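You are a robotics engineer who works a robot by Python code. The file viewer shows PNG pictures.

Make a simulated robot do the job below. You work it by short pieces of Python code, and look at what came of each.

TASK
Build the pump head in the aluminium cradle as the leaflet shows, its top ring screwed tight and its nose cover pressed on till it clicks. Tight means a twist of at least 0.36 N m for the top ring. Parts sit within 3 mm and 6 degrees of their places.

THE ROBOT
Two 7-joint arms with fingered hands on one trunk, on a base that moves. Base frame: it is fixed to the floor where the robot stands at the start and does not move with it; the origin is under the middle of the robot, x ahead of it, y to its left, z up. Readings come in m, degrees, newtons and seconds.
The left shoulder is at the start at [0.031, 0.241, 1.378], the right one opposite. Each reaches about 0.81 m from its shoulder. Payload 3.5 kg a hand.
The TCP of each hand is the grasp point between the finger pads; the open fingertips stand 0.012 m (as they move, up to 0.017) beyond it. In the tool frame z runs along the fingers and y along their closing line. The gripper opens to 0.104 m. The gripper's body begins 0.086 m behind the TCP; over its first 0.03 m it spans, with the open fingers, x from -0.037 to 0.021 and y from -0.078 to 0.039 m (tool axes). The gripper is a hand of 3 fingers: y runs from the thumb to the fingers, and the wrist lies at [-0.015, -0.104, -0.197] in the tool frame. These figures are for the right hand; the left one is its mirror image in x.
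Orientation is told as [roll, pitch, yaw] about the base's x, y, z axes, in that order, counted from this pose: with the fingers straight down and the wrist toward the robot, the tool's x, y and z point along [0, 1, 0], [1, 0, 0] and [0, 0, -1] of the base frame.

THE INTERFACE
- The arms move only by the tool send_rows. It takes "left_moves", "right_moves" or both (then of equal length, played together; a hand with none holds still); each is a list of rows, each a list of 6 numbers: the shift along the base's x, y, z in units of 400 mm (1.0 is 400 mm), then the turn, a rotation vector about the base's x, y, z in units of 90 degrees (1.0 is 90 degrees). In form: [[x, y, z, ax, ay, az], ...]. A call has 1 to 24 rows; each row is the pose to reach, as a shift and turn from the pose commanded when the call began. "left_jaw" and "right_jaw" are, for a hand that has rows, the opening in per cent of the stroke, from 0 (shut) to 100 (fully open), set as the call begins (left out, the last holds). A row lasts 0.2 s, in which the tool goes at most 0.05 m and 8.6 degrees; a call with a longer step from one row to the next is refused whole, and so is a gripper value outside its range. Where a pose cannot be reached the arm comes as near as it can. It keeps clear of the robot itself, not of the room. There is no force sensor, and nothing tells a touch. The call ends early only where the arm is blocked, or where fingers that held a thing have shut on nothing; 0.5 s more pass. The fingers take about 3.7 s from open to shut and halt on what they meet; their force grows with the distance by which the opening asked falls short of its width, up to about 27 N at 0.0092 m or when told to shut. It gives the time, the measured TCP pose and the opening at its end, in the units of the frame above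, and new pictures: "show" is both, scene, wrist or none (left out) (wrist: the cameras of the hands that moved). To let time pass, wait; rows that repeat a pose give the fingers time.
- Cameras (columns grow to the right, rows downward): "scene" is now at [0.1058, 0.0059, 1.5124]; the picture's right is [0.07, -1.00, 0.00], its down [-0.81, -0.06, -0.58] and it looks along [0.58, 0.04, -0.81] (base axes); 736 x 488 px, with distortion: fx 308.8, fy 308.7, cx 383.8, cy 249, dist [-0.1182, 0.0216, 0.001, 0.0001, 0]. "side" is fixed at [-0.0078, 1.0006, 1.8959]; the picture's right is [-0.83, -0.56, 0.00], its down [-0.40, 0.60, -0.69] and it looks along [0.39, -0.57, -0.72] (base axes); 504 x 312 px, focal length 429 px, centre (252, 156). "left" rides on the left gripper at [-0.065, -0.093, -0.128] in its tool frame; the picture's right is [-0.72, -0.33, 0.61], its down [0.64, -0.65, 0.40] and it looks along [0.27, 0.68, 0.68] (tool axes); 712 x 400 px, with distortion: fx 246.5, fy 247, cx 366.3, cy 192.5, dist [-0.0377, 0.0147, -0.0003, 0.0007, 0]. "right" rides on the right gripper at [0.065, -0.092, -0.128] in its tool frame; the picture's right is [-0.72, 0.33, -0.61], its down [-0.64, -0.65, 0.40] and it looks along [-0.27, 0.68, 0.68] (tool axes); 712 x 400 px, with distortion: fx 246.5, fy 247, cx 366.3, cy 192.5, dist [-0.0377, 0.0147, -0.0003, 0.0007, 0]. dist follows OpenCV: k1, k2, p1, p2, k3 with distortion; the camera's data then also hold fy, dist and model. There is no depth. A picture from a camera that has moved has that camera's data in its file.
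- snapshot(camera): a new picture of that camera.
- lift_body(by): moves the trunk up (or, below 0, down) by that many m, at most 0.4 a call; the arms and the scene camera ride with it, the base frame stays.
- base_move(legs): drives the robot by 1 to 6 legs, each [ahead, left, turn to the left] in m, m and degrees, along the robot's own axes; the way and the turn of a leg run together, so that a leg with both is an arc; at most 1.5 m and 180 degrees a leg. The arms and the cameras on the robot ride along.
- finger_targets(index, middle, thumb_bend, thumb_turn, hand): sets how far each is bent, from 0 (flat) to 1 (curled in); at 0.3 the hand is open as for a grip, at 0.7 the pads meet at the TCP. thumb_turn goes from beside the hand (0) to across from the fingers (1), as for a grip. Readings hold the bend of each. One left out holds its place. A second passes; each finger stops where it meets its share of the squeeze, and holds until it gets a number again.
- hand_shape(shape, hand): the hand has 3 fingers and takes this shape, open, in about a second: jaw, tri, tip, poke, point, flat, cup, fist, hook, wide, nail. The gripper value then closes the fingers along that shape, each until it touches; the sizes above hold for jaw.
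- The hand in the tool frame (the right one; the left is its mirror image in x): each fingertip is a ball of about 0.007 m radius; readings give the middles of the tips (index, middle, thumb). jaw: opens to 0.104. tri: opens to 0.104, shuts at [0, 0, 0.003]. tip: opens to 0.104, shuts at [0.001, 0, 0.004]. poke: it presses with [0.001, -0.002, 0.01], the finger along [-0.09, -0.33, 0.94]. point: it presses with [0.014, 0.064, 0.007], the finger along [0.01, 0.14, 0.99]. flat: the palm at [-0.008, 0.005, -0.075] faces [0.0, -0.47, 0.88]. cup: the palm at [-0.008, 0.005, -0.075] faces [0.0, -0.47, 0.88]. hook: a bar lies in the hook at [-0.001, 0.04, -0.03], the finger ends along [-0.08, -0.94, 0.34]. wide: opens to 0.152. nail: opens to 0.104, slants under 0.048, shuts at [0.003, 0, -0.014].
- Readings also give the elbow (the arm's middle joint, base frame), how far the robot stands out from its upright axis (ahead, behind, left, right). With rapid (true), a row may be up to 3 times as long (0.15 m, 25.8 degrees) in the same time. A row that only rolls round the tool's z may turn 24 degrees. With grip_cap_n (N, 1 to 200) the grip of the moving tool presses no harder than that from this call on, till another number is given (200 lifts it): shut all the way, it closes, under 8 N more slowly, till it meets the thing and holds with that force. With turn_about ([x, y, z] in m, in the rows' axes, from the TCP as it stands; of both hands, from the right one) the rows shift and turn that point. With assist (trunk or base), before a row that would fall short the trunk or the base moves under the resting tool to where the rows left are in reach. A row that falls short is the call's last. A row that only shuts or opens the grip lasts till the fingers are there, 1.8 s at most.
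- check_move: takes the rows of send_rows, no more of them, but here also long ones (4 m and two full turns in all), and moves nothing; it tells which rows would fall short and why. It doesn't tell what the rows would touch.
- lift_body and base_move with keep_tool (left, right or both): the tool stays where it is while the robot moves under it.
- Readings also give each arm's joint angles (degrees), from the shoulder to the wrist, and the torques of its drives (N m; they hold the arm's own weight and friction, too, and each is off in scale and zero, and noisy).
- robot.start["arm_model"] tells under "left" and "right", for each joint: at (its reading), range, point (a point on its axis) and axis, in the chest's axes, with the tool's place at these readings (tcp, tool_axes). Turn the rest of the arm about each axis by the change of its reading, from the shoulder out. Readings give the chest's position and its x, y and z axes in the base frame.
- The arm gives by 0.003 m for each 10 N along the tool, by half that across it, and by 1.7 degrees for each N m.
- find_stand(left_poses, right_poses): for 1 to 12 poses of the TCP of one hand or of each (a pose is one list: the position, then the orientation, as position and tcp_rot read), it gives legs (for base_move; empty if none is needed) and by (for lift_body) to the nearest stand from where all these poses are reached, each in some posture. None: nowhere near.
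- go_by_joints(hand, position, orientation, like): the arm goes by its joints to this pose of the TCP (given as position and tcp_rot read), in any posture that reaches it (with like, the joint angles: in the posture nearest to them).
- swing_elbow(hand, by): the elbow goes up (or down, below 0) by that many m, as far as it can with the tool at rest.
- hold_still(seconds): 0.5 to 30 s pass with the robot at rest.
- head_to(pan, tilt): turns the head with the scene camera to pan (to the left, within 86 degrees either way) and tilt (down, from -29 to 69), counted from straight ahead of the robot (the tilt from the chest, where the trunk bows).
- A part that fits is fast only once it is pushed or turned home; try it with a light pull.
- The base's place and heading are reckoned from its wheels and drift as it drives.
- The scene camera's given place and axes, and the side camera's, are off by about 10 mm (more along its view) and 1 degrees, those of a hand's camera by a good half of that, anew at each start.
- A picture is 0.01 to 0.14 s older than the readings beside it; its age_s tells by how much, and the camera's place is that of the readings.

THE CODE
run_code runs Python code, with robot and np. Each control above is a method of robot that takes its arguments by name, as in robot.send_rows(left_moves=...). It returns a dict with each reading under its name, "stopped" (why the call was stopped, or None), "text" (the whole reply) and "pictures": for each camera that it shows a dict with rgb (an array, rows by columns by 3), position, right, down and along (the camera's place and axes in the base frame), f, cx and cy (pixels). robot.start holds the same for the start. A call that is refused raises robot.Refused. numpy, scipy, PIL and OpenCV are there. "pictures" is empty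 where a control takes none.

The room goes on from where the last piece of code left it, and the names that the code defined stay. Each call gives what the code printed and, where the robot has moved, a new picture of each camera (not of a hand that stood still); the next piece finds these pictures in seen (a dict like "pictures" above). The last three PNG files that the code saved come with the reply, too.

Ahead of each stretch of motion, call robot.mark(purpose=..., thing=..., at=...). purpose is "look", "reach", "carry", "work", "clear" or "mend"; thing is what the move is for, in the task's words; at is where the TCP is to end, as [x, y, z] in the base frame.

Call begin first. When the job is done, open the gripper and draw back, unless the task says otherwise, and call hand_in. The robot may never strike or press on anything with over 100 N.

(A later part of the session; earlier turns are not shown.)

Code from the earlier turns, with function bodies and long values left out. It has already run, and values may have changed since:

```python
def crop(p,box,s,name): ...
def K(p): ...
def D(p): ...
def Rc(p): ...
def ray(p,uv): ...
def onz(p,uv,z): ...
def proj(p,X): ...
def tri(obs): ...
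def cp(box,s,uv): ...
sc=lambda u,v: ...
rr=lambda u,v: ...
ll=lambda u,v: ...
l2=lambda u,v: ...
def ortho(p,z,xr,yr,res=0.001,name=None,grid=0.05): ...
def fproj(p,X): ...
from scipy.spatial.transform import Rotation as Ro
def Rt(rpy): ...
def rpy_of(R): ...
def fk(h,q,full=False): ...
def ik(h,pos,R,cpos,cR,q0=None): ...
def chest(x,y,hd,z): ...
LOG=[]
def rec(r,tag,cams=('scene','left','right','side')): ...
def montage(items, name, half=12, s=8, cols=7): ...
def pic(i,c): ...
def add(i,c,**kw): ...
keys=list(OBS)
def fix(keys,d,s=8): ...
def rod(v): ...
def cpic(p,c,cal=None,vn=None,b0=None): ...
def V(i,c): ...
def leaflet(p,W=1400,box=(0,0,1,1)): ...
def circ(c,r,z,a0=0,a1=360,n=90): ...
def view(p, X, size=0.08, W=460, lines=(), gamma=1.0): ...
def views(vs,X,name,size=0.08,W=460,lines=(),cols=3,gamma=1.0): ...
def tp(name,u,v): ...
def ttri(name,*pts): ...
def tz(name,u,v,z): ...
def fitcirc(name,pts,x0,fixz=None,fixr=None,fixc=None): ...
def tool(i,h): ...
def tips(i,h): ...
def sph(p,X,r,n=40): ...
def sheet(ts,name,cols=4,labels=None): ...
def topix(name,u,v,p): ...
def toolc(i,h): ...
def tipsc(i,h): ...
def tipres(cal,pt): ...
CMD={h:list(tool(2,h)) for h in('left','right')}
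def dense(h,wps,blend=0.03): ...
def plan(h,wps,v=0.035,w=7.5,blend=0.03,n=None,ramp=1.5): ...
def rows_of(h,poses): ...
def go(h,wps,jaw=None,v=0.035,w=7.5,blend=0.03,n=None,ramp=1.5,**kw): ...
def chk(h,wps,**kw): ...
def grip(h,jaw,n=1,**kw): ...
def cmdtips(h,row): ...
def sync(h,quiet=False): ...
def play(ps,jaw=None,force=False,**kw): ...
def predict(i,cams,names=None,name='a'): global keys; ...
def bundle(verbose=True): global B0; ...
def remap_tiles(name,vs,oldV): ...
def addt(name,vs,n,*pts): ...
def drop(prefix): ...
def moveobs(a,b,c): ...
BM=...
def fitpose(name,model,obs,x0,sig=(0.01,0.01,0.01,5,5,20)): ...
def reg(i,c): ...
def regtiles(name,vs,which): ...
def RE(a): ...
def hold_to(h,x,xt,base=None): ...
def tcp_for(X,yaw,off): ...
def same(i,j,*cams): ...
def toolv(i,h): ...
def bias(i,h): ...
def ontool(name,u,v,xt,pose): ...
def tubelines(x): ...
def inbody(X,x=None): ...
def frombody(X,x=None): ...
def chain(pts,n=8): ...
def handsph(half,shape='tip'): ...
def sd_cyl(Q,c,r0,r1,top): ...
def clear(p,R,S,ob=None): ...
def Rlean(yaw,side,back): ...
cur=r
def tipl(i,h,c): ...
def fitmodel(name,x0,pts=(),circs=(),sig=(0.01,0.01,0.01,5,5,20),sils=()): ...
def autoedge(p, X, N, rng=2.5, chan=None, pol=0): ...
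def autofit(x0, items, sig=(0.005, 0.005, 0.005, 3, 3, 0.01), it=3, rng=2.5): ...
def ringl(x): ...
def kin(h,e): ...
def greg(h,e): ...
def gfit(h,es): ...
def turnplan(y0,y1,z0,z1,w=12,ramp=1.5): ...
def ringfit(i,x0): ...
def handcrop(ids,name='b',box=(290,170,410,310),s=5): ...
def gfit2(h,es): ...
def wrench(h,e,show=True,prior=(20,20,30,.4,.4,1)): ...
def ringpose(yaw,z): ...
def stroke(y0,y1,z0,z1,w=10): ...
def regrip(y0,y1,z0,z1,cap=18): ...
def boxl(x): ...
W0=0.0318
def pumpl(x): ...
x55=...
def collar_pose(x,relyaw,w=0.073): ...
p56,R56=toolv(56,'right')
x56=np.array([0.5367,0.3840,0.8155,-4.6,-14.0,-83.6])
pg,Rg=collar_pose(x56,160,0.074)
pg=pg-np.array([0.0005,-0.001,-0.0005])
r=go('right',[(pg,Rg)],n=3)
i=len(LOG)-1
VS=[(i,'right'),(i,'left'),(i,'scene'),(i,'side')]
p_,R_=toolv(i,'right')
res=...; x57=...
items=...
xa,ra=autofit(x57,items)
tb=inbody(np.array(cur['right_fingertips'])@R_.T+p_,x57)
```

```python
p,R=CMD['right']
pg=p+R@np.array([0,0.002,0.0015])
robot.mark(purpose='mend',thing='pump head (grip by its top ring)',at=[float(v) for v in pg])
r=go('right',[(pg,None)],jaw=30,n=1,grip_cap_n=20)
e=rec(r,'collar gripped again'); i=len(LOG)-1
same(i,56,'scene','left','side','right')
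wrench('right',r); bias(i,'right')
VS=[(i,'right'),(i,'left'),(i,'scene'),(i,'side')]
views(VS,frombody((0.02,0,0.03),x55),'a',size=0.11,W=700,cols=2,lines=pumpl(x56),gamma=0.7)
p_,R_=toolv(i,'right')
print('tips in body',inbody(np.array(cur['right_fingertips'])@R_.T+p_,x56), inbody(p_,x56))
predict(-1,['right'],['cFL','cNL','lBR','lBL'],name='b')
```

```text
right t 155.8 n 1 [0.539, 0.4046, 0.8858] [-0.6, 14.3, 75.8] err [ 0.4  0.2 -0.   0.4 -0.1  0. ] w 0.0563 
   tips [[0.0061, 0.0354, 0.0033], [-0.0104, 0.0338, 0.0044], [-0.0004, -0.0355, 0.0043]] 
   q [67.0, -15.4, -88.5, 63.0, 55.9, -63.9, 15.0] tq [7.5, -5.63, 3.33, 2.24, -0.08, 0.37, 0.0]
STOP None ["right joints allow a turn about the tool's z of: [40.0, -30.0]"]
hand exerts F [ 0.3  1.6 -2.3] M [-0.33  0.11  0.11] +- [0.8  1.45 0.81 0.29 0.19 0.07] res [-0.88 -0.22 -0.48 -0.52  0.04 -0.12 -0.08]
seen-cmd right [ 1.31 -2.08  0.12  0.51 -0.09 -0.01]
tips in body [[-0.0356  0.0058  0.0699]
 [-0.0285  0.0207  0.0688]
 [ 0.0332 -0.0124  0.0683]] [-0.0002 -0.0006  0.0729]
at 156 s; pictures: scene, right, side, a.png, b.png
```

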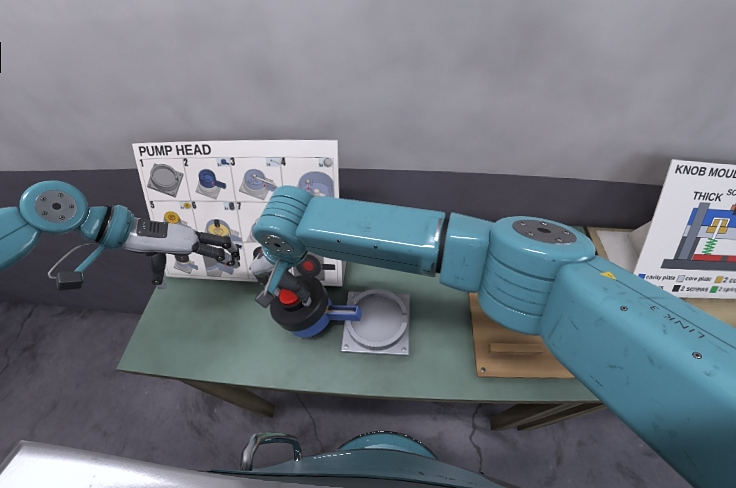

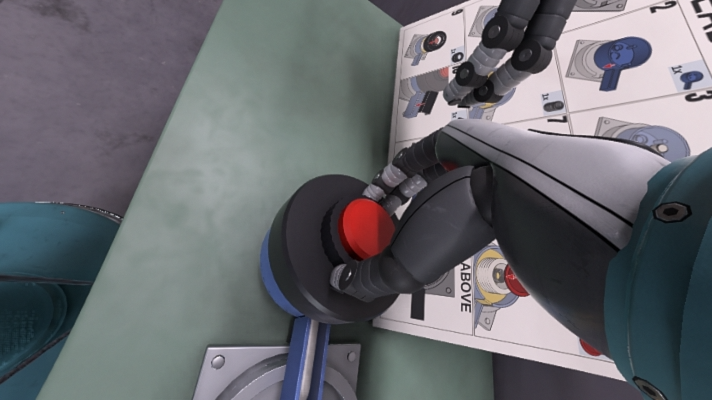

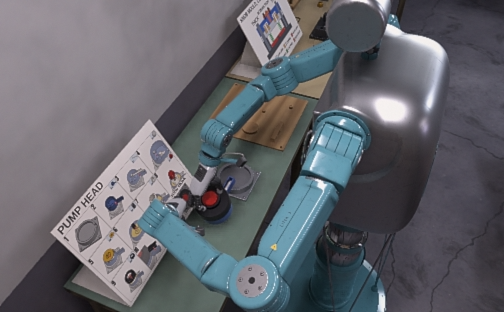

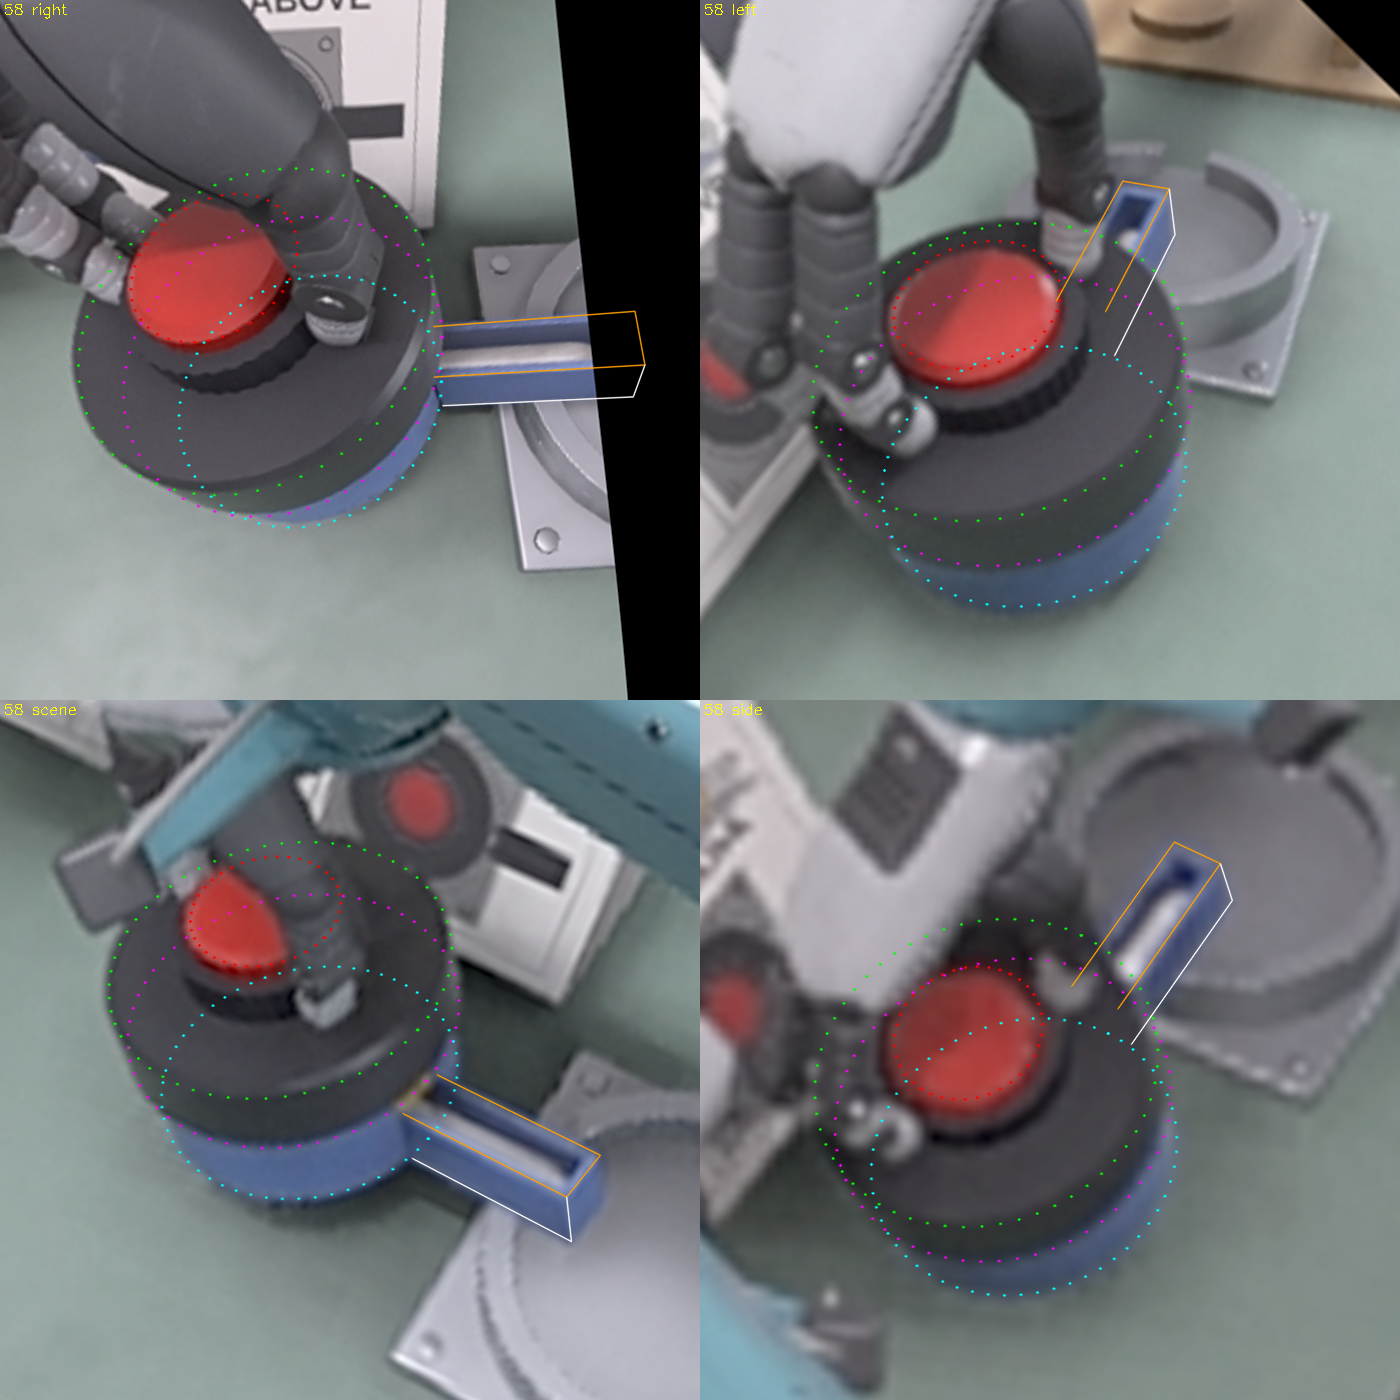

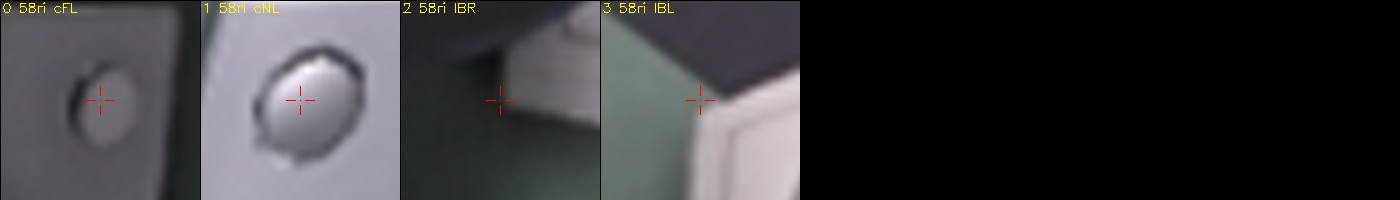

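```python
s=robot.snapshot(camera='right'); print({k:v for k,v in s.items() if k in('time_s','right_grip_width','right_fingertips','right_position','right_bend')}); print(s['text'][:600])
fix(keys,{0:(7,5),1:(10,5),2:(4,5),3:(8,5)})
reg(58,'right'); bias(58,'right')
items=lambda i:[((i,'right'),0.0498,0,190,260,0),((i,'right'),0.0537,W0,180,260,0),((i,'left'),0.0498,0,80,170,0),((i,'left'),0.0537,W0,80,180,0),((i,'scene'),0.0498,0,170,260,0),((i,'scene'),0.0537,W0,170,260,0)]
xa,ra=autofit(x56,items(58)); print(xa,ra)
for k in range(40,54): print(k,LOG[k]['tag'],LOG[k]['right_grip_width'],LOG[k]['right_fingertips'])
```

```text
{}
taken
reg 58 right [-1.3  0.6 -0.2] [ 0.02 -0.1  -0.04] [-0.1  0.  -0.1 -0.1  0.3  0.  -0.2  0. ]
seen-cmd right [ 0.35 -1.79 -0.    0.48 -0.03  0.08]
[  0.5369   0.3846   0.8133  -5.0922 -14.2493 -83.6   ] [(11, -0.01, 0.22), (12, 0.43, 0.17), (13, 0.72, 0.82), (15, -0.11, 0.26), (15, -0.03, 0.58), (15, -0.34, 0.48)]
40 ringon 0.0496 [[0.0075, 0.0333, 0.0042], [-0.0115, 0.0335, 0.0039], [0.0006, -0.0343, 0.0033]]
41 turn1 0.0497 [[0.0057, 0.0333, 0.0037], [-0.0115, 0.0335, 0.0039], [0.0012, -0.033, 0.0031]]
42 regrip1 0.0501 [[0.0063, 0.0319, 0.0043], [-0.0106, 0.0326, 0.0042], [-0.0004, -0.0337, 0.0037]]
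43 turn2 0.0486 [[0.0063, 0.0319, 0.0043], [-0.0106, 0.0326, 0.0042], [0.0025, -0.0346, 0.0029]]
44 free 0.0622 [[0.0069, 0.0369, 0.004], [-0.0111, 0.0398, 0.004], [0.0008, -0.0359, 0.0044]]
45 regrip 0.0513 [[0.0055, 0.0318, 0.0044], [-0.0109, 0.0334, 0.0038], [0.0003, -0.0346, 0.003]]
46 turn 0.0503 [[0.0053, 0.0332, 0.0035], [-0.0109, 0.0334, 0.0038], [0.0003, -0.0346, 0.003]]
47 turn 0.0503 [[0.0053, 0.0332, 0.0035], [-0.0109, 0.0334, 0.0038], [0.0008, -0.0346, 0.0029]]
48 free 0.0713 [[0.0065, 0.0439, 0.0037], [-0.0112, 0.0432, 0.0035], [-0.0006, -0.0437, 0.0028]]
49 regrip 0.0507 [[0.0063, 0.0328, 0.0044], [-0.0119, 0.0331, 0.0039], [0.0002, -0.0332, 0.0031]]
50 turn 0.0503 [[0.0063, 0.0328, 0.0044], [-0.0108, 0.033, 0.0033], [-0.0013, -0.0331, 0.0031]]
51 free 0.0738 [[0.0056, 0.0445, 0.0039], [-0.0115, 0.0435, 0.0037], [-0.0002, -0.0451, 0.0033]]
52 regrip 0.0495 [[0.0067, 0.0311, 0.0039], [-0.0109, 0.0316, 0.0046], [0.0005, -0.0335, 0.0035]]
53 turn 0.0487 [[0.0068, 0.0299, 0.0041], [-0.01, 0.0345, 0.0039], [-0.0049, -0.0344, 0.003]]
at 156 s; pictures: none, as the robot has not moved
```

```python
r=grip('right',30)
e=rec(r,'collar gripped firm'); i=len(LOG)-1
same(i,58,'scene','left','side','right')
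wrench('right',r); bias(i,'right')
xa,ra=autofit(xa,items(i)); print(xa,ra)
```

```text
right t 156.5 n 1 [0.5392, 0.4047, 0.8855] [-0.6, 14.1, 75.9] err [ 0.6  0.3 -0.3  0.6 -0.2  0.1] w 0.0494 
   tips [[0.0058, 0.032, 0.0041], [-0.0127, 0.0321, 0.004], [0.0009, -0.0343, 0.003]] 
   q [67.0, -15.4, -88.5, 62.9, 55.9, -63.8, 14.9] tq [7.34, -3.83, 3.03, 2.56, -0.03, 0.05, 0.15]
STOP None ["right joints allow a turn about the tool's z of: [40.0, -30.0]"]
hand exerts F [-1.1 -2.7 -1.7] M [ 0.22 -0.14 -0.15] +- [0.8  1.45 0.82 0.29 0.19 0.07] res [-1.13  1.14 -0.85 -0.17  0.08 -0.47  0.07]
seen-cmd right [ 0.55 -1.43 -0.36  0.5  -0.06  0.17]
[  0.5374   0.3849   0.8135  -4.815  -14.1399 -83.6   ] [(11, -0.05, 0.19), (12, 0.36, 0.18), (13, 0.46, 0.83), (15, -0.13, 0.28), (15, 0.16, 0.64), (15, -0.3, 0.44)]
at 157 s; pictures: scene, right, side
```

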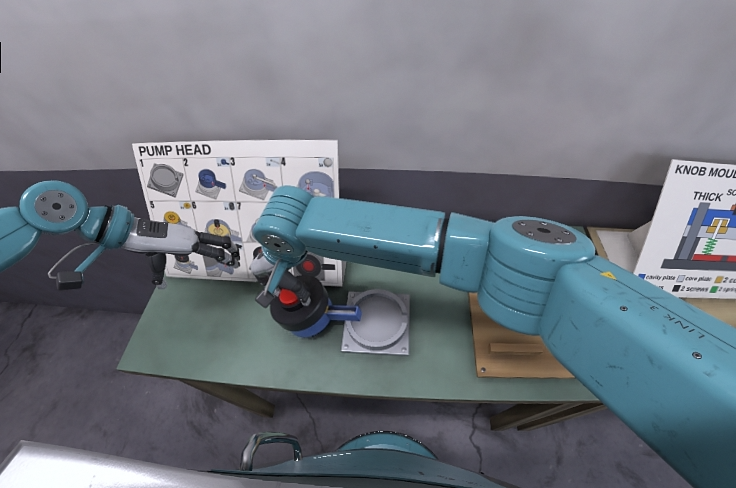

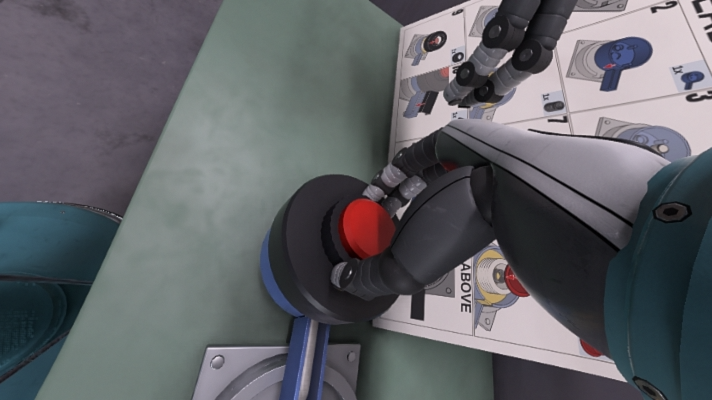

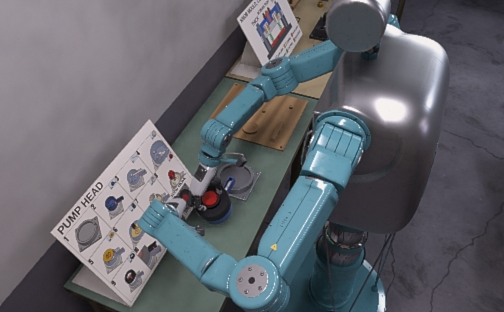

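```python
x59=np.array([0.5372,0.3847,0.8140,-4.6,-14.1,-83.4]); base59=(CMD['right'][0].copy(),CMD['right'][1].copy())
w1=hold_to('right',x59,[0.5372,0.3847,0.835,-2.5,-8,-81.5],base59)
w2=hold_to('right',x59,[0.541,0.365,0.853,0,0,-78.8],base59)
robot.mark(purpose='mend',thing='pump head (carry it back to the aluminium cradle)',at=[float(v) for v in w2[0]])
r=go('right',[w1,w2],v=0.012,w=3,blend=0.01)
e=rec(r,'pump lifted'); i=len(LOG)-1
same(i,58,'scene','left','side','right')
wrench('right',r); bias(i,'right')
x60=np.array([0.541,0.365,0.853,0,0,-78.8])
VS=[(i,'right'),(i,'left'),(i,'scene'),(i,'side')]
views(VS,frombody((0.02,0,0.01),x60),'a',size=0.12,W=700,cols=2,lines=pumpl(x60),gamma=0.7)
```

```text
right t 158.3 n 7 [0.5393, 0.3653, 0.9285] [0.4, -0.6, 80.8] err [ 0.8 -0.5  1.   0.6  0.2 -0.2] w 0.0481 
   tips [[0.0058, 0.032, 0.0041], [-0.0109, 0.032, 0.0037], [0.0009, -0.0343, 0.003]] 
   q [66.4, 3.9, -86.2, 91.5, 50.8, -56.0, 18.8] tq [8.39, -3.93, 5.24, 3.42, -0.28, 1.05, 0.17]
STOP None ["right joints allow a turn about the tool's z of: [100.0, -80.0]"]
hand exerts F [-0.3  0.3  1.9] M [ 0.14 -0.07 -0.08] +- [0.79 1.29 0.72 0.24 0.17 0.11] res [ 0.48 -0.55  0.89  0.55 -0.06  0.4   0.07]
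seen-cmd right [ 1.13  0.15 -1.09  0.53  0.26  0.04]
at 158 s; pictures: scene, right, side, a.png
```

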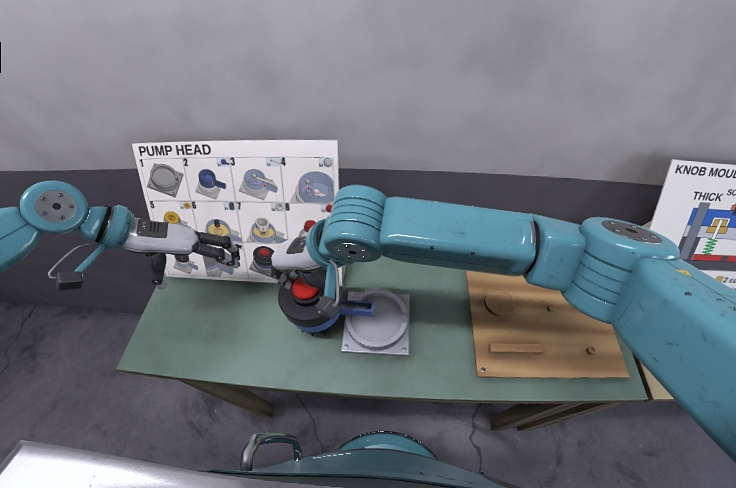

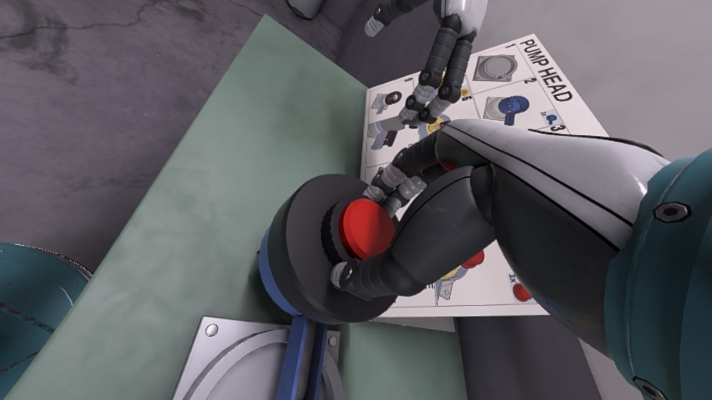

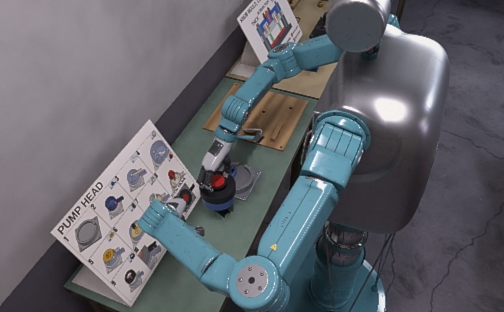

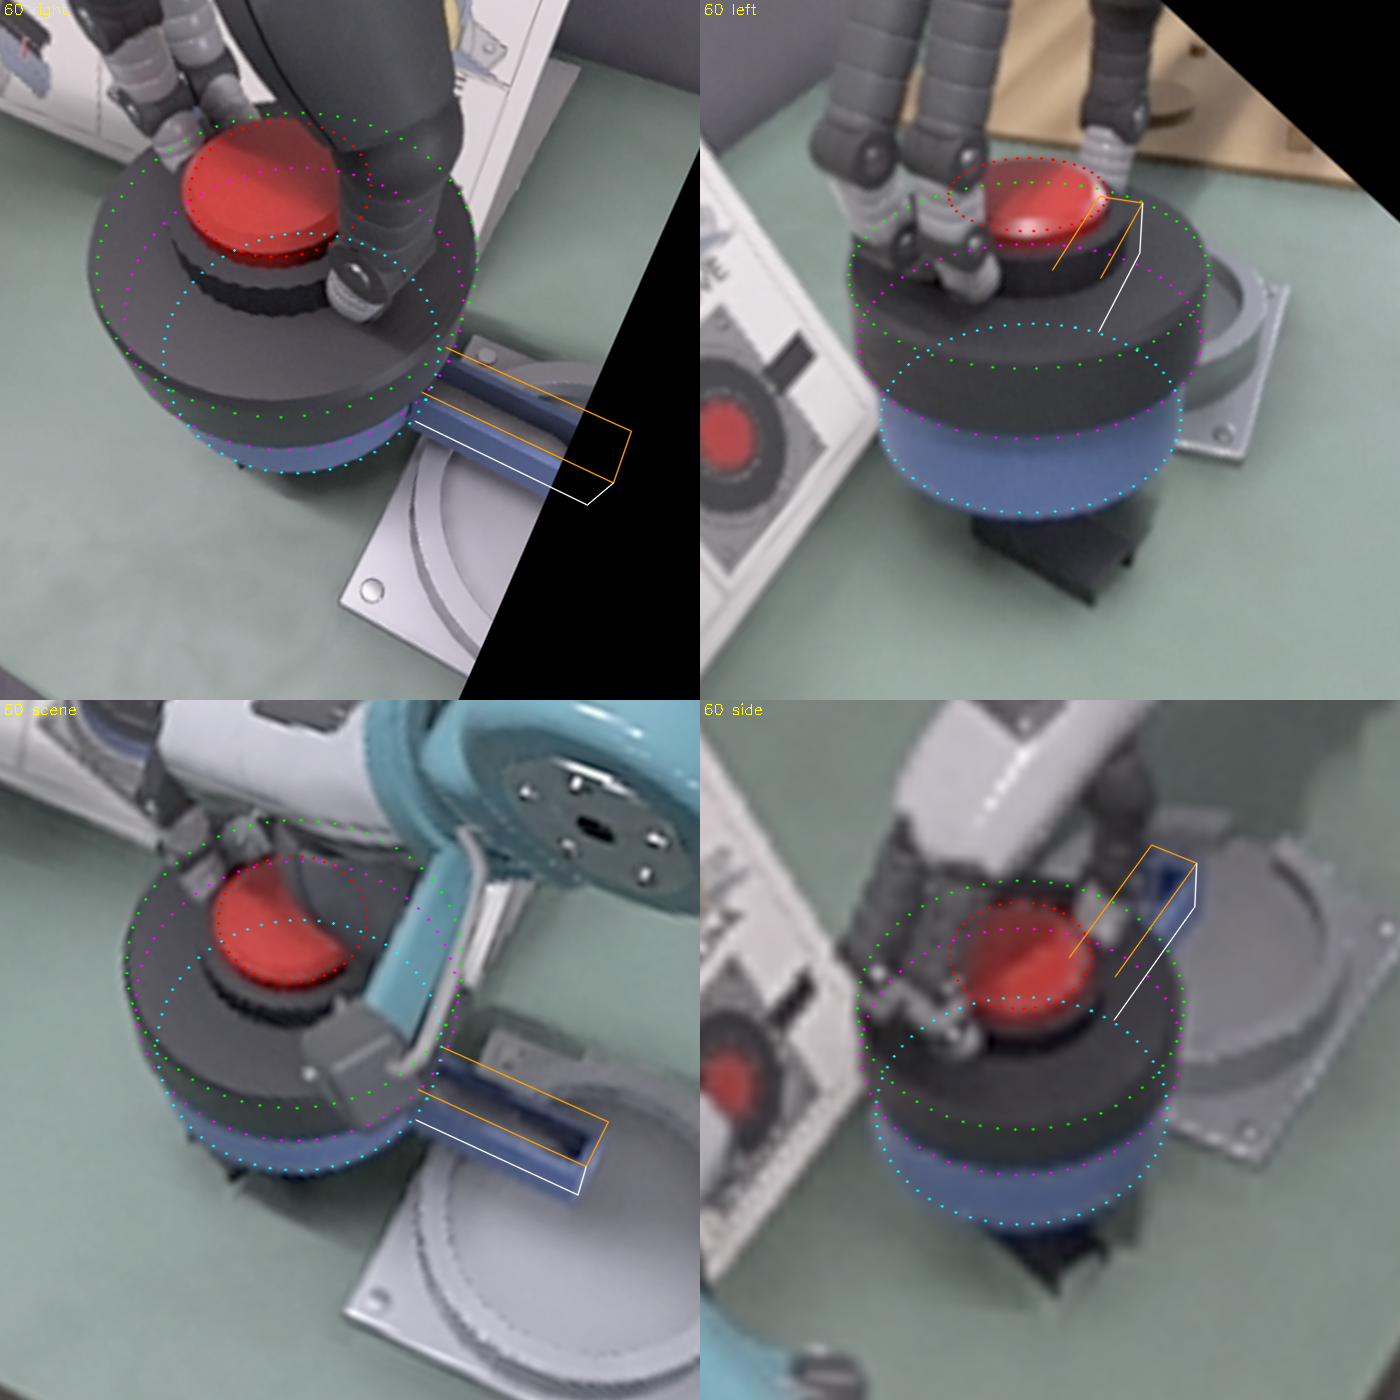

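```python
x60,res=fitmodel('a',x60,
  pts=[(BM['nn'],[(583,1172)]),(BM['nf'],[(606,1129)]),(BM['nb'],[(574,1203)])],
  circs=[(0.0498,0,[(290,472),(215,445),(380,447),(1030,520),(920,483),(1150,480),(300,1170),(210,1140),(1020,1226)]),(0.0537,W0,[(280,447),(1030,436),(920,412),(290,1138)]),(0.054,W0+0.0242,[(88,265),(476,260),(848,275),(1208,275),(122,965)]),(0.023,0.0796,[(181,187),(270,255),(1108,195),(212,920)])])
print(x60,res)
base60=(CMD['right'][0].copy(),CMD['right'][1].copy())
w1=hold_to('right',x60,[0.5601,0.2504,0.853,0,0,-78.8],base60)
w2=hold_to('right',x60,[0.5601,0.2504,0.837,0,0,-78.8],base60)
print(w2[0],rpy_of(w2[1]))
robot.mark(purpose='mend',thing='pump head (carry it back to the aluminium cradle)',at=[float(v) for v in w2[0]])
r=go('right',[w1,w2],v=0.02,w=3,blend=0.012)
e=rec(r,'pump over cradle'); i=len(LOG)-1
same(i,58,'scene','left','side','right')
wrench('right',r); bias(i,'right')
x61=np.array([0.5601,0.2504,0.837,0,0,-78.8])
VS=[(i,'right'),(i,'left'),(i,'scene'),(i,'side')]
views(VS,frombody((0.02,0,0.01),x61),'a',size=0.11,W=700,cols=2,lines=pumpl(x61),gamma=0.7)
predict(-1,['right','left','scene'],['cFL','cNL','cNR','cFR','lBR','lBL'],name='b')
```

```text
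[  0.5408   0.3654   0.8538   0.573   -0.4453 -80.4747] [ 0.1 -1.3  0.3  3.   0.1  1.6  0.4 -1.1  0.7 -0.7 -1.5 -1.7 -0.6  1.3  0.5  0.1 -0.6  0.3  0.7 -0.2 -0.4  0.4 -0.9 -0.7 -0.5 -0.9 -0.1 -0.5 -1.1  0.5 -0.4]
[0.5586 0.2504 0.9106] [ 0.7699 -0.3319 82.6845]
right t 160.3 n 8 [0.5588, 0.2493, 0.9106] [0.9, -0.8, 82.7] err [ 0.2 -1.1 -0.   0.5  0.1  0. ] w 0.0479 
   tips [[0.0058, 0.032, 0.0041], [-0.0109, 0.032, 0.0037], [-0.0008, -0.0344, 0.0035]] 
   q [63.8, 25.8, -85.6, 107.1, 55.6, -51.7, 10.1] tq [8.45, -1.65, 5.17, 3.43, 0.12, 0.88, 0.19]
STOP None ["right joints allow a turn about the tool's z of: [90.0, -170.0]"]
hand exerts F [0.  1.2 3.3] M [-0.4   0.15  0.04] +- [0.86 1.14 0.76 0.22 0.19 0.13] res [ 1.18 -0.99  0.95  0.5   0.17  0.19  0.09]
seen-cmd right [ 0.38 -2.33  0.61  0.45  0.32  0.12]
at 160 s; pictures: scene, right, side, a.png, b.png
```

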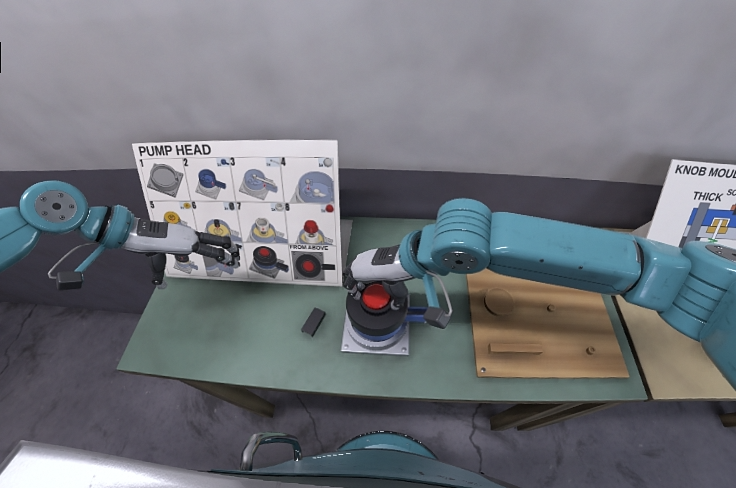

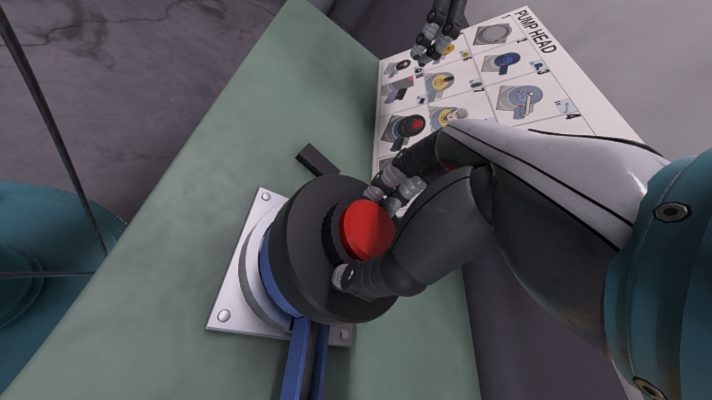

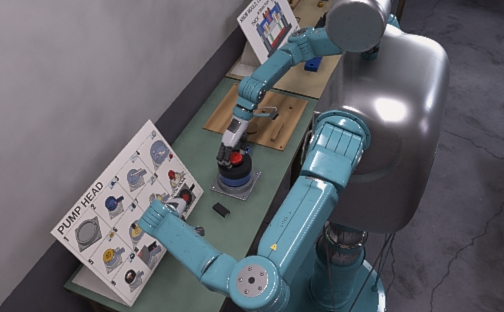

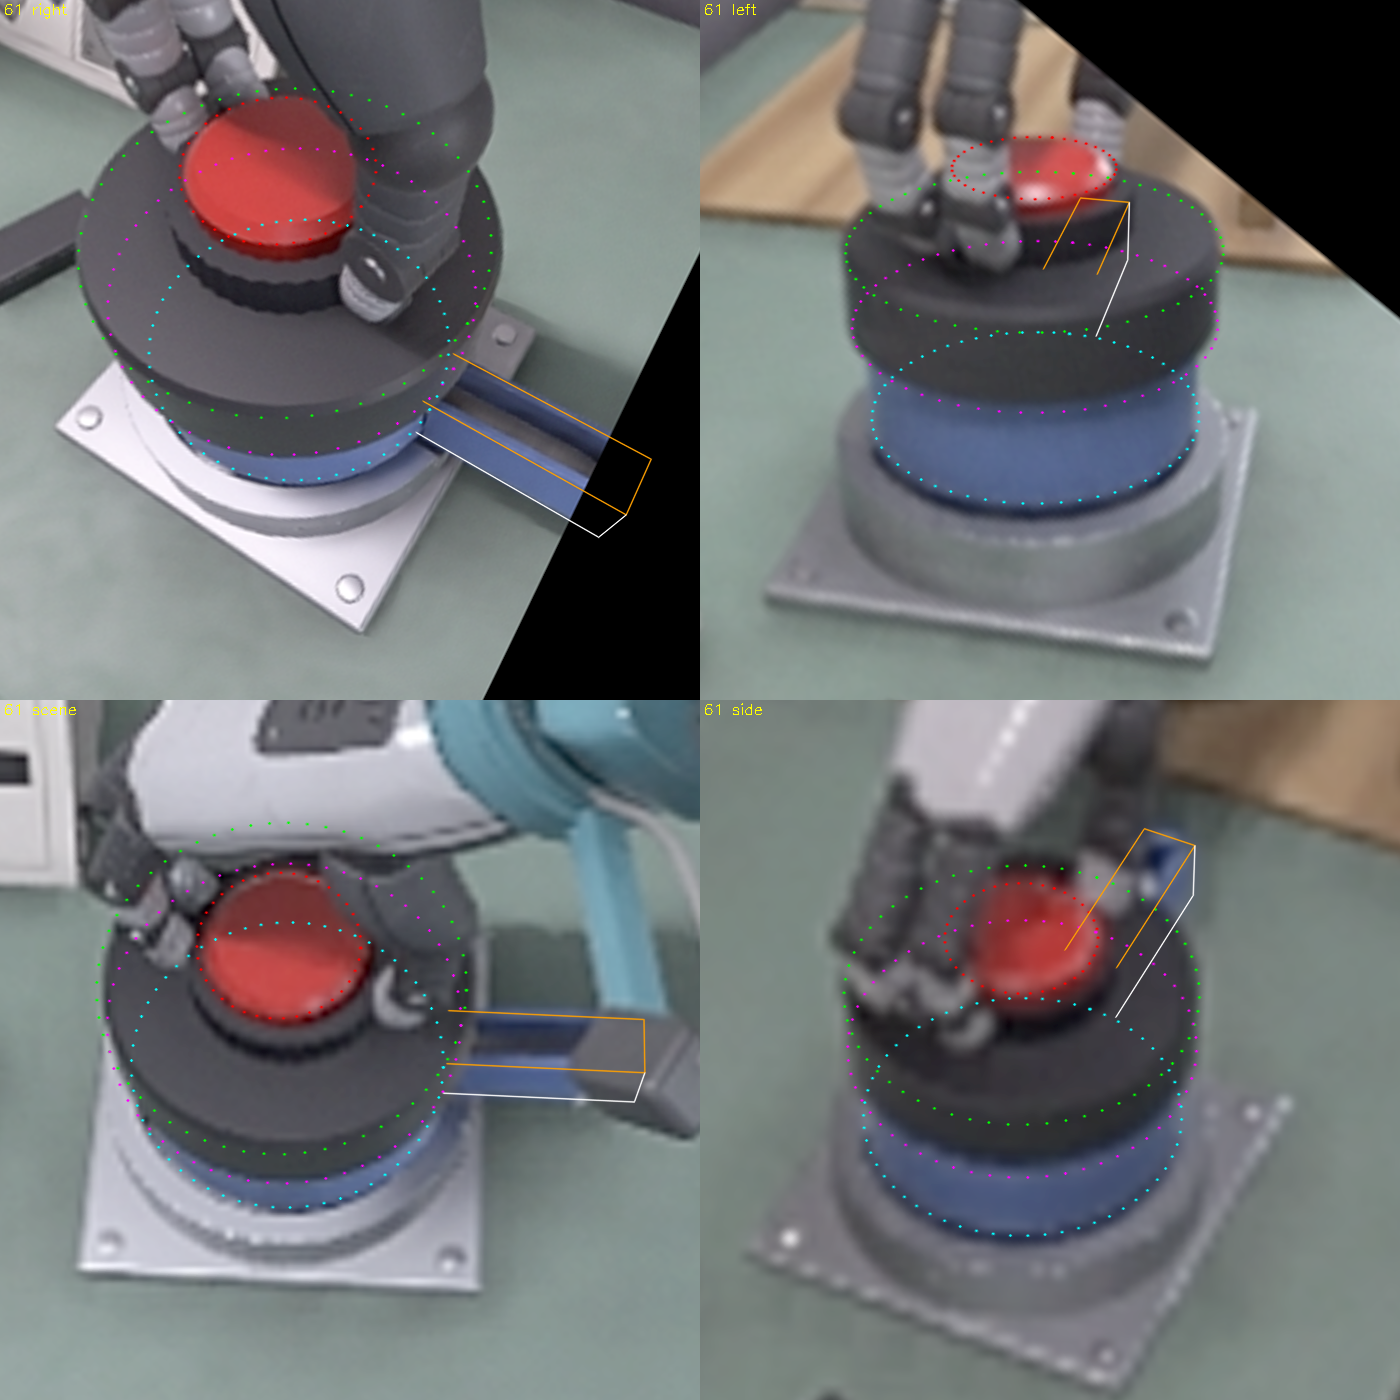

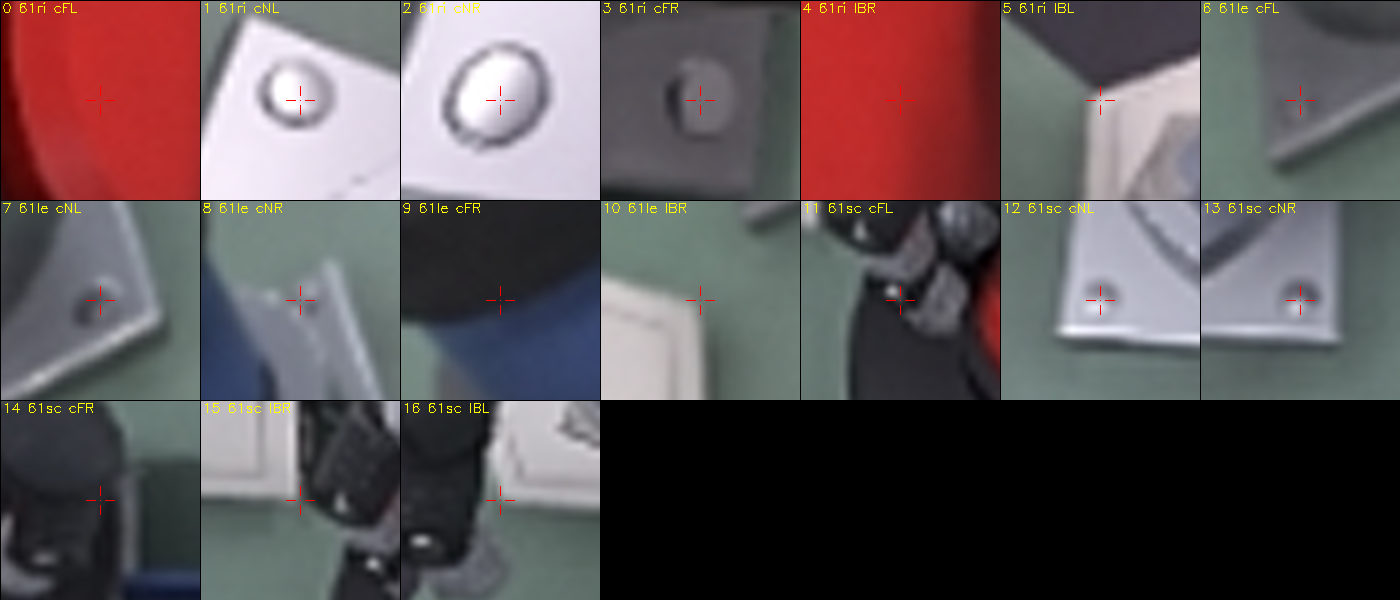

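```python
fix(keys,{0:None,1:(-2,-6),2:(-1,-6),3:(0,-4),4:None,5:(-5,-6),6:None,7:(-1,1),8:(1,0),9:None,10:(-2,3),11:None,14:None,15:None,16:None})
regtiles('a',VS,[(61,'right'),(61,'left')])
bias(61,'right')
items=lambda i:[((i,'right'),0.0498,0,190,265,0),((i,'right'),0.0537,W0,185,265,0),((i,'left'),0.0498,0,50,170,0),((i,'left'),0.0537,W0,50,170,0),((i,'scene'),0.0498,0,150,250,0),((i,'scene'),0.0537,W0,150,250,0),((i,'side'),0.0498,0,70,190,0)]
xa,ra=autofit(x61+[0,-0.002,0.001,0,0,0],items(61)); print(xa,ra)
# the nose's edges
for uv,w in (((430,447),0),((560,519),0),((440,412),0.023),((580,490),0.023),((470,368),0.023),((600,434),0.023),((480,1098),0),((570,1101),0),((480,1015),0.023),((590,1019),0.023)):
    print(uv,inbody(tz('a',*uv,xa[2]+w),xa))
views(VS,frombody((0.03,0,0.0),x61),'a',size=0.09,W=700,cols=2,lines=pumpl(xa)+[circ((0.5603,0.2503),0.0513,0.831)],gamma=0.7)
```

```text
reg 61 right [-0.9  0.1 -0.6] [-0.03 -0.05  0.07] [-0.1  0.1 -0.1  0.1  0.  -0.3  0.2  0.1]
reg 61 left [ 0.2 -0.5 -0.1] [-0.   -0.04 -0.05] [ 0.1  0.  -0.2  0.1  0.2 -0.2]
seen-cmd right [ 0.98 -2.76  0.14  0.49  0.34 -0.  ]
[  0.5575   0.2548   0.8315  -4.1811   7.8189 -78.8   ] [(8, 0.33, 0.53), (12, -0.26, 0.4), (17, 0.27, 1.72), (14, -0.58, 1.68), (15, 0.03, 1.57), (15, -0.15, 0.44), (20, 0.58, 1.59)]
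(430, 447) [ 0.0605 -0.0075  0.0078]
(560, 519) [ 0.104  -0.0072  0.0138]
(440, 412) [ 0.057  -0.0073  0.0306]
(580, 490) [ 0.0997 -0.0078  0.0364]
(470, 368) [0.0576 0.0099 0.0319]
(600, 434) [0.098  0.0104 0.0375]
(480, 1098) [ 0.0664 -0.0068  0.0086]
(570, 1101) [ 0.0948 -0.0067  0.0126]
(480, 1015) [0.0614 0.0098 0.0325]
(590, 1019) [0.0954 0.0098 0.0371]
at 160 s; pictures: a.png
```

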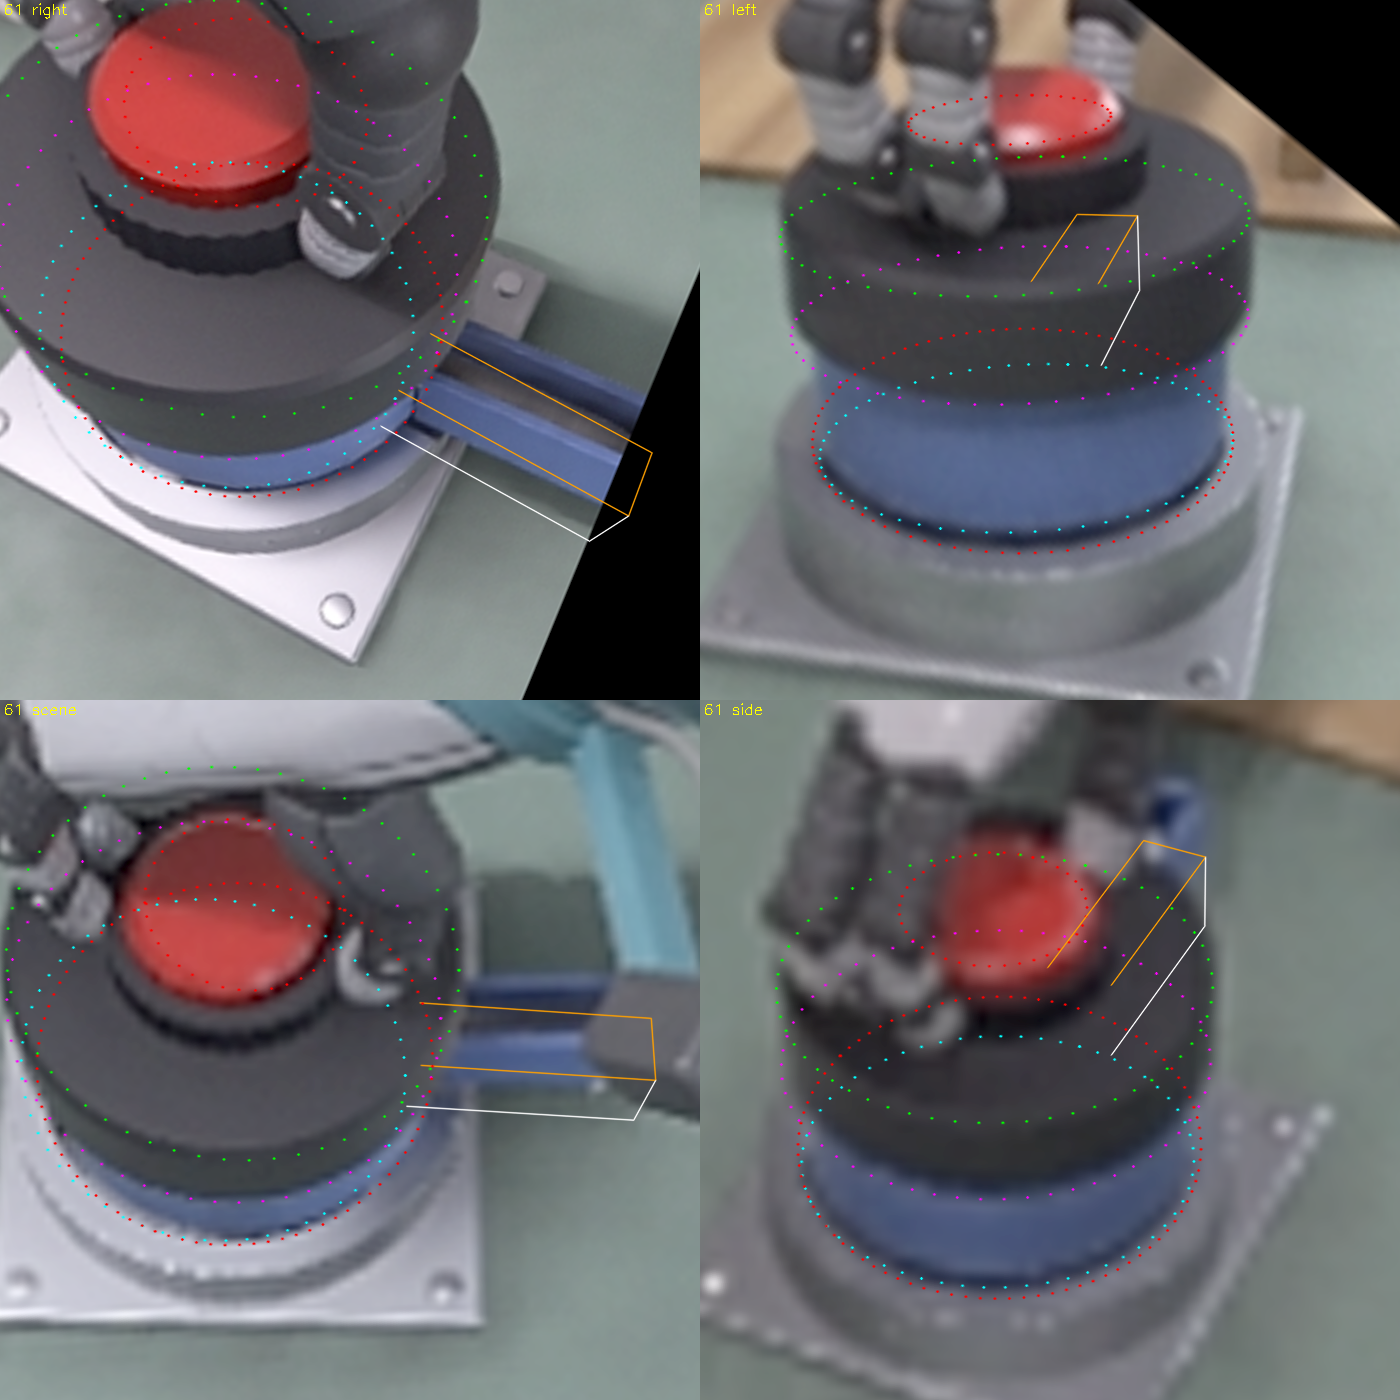

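```python
x61,res=fitmodel('a',[0.5601,0.248,0.838,0,0,-78.8],
  pts=[((0.049,-0.009,0),[(415,413)])],
  circs=[(0.0498,0,[(240,488),(150,462),(350,465),(1020,533),(880,505),(1170,503),(230,1238),(120,1203),(340,1203),(1000,1277)]),(0.0537,W0,[(240,458),(140,438),(360,425),(1020,406),(860,370),(1190,373),(230,1202),(1000,1192)]),(0.054,W0+0.0242,[(500,185),(783,220),(1256,205)]),(0.023,0.0796,[(89,100),(200,187),(121,915),(331,912),(226,815),(1124,110)])],sig=(.01,.01,.01,1,1,1))
print(x61,res)
for uv,w in (((430,420),0),((595,503),0),((440,390),0.023),((610,471),0.023),((480,325),0.023),((635,391),0.023),((470,1085),0),((585,1088),0),((480,977),0.023),((600,975),0.023)):
    print(uv,inbody(tz('a',*uv,x61[2]+w),x61))
# via the hand
pa,Ra=toolv(60,'right'); pb,Rb=toolv(61,'right')
print(pb+Rb@Ra.T@(x60[:3]-pa), Ro.from_matrix(Rb@Ra.T@RE(x60[3:])).as_euler('xyz',degrees=True))
views(VS,frombody((0.03,0,0.0),x61),'a',size=0.09,W=700,cols=2,lines=pumpl(x61),gamma=0.7)
```

```text
[  0.56     0.2491   0.8356  -0.8285   1.0841 -76.337 ] [-0.  -0.8  0.9  3.1  2.5  3.1  1.1  0.9 -0.7  0.3  0.1 -0.8 -0.2 -1.5 -3.4 -0.4 -0.1 -3.2  1.7  0.5 -0.3  1.1 -1.3  1.5  0.2  0.5  0.6 -1.6 -0.5 -0.7]
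(430, 420) [ 0.055  -0.0094  0.0009]
(595, 503) [ 0.0988 -0.012   0.0017]
(440, 390) [ 0.0557 -0.0115  0.0239]
(610, 471) [ 0.096  -0.0134  0.0246]
(480, 325) [0.0577 0.0078 0.0242]
(635, 391) [0.0953 0.0071 0.0249]
(470, 1085) [ 0.0593 -0.0113  0.001 ]
(585, 1088) [ 0.0886 -0.0131  0.0015]
(480, 977) [0.0613 0.0079 0.0243]
(600, 975) [0.0914 0.0074 0.0248]
[0.5599 0.2474 0.8382] [ -0.0747  -0.0283 -78.8329]
at 160 s; pictures: a.png
```

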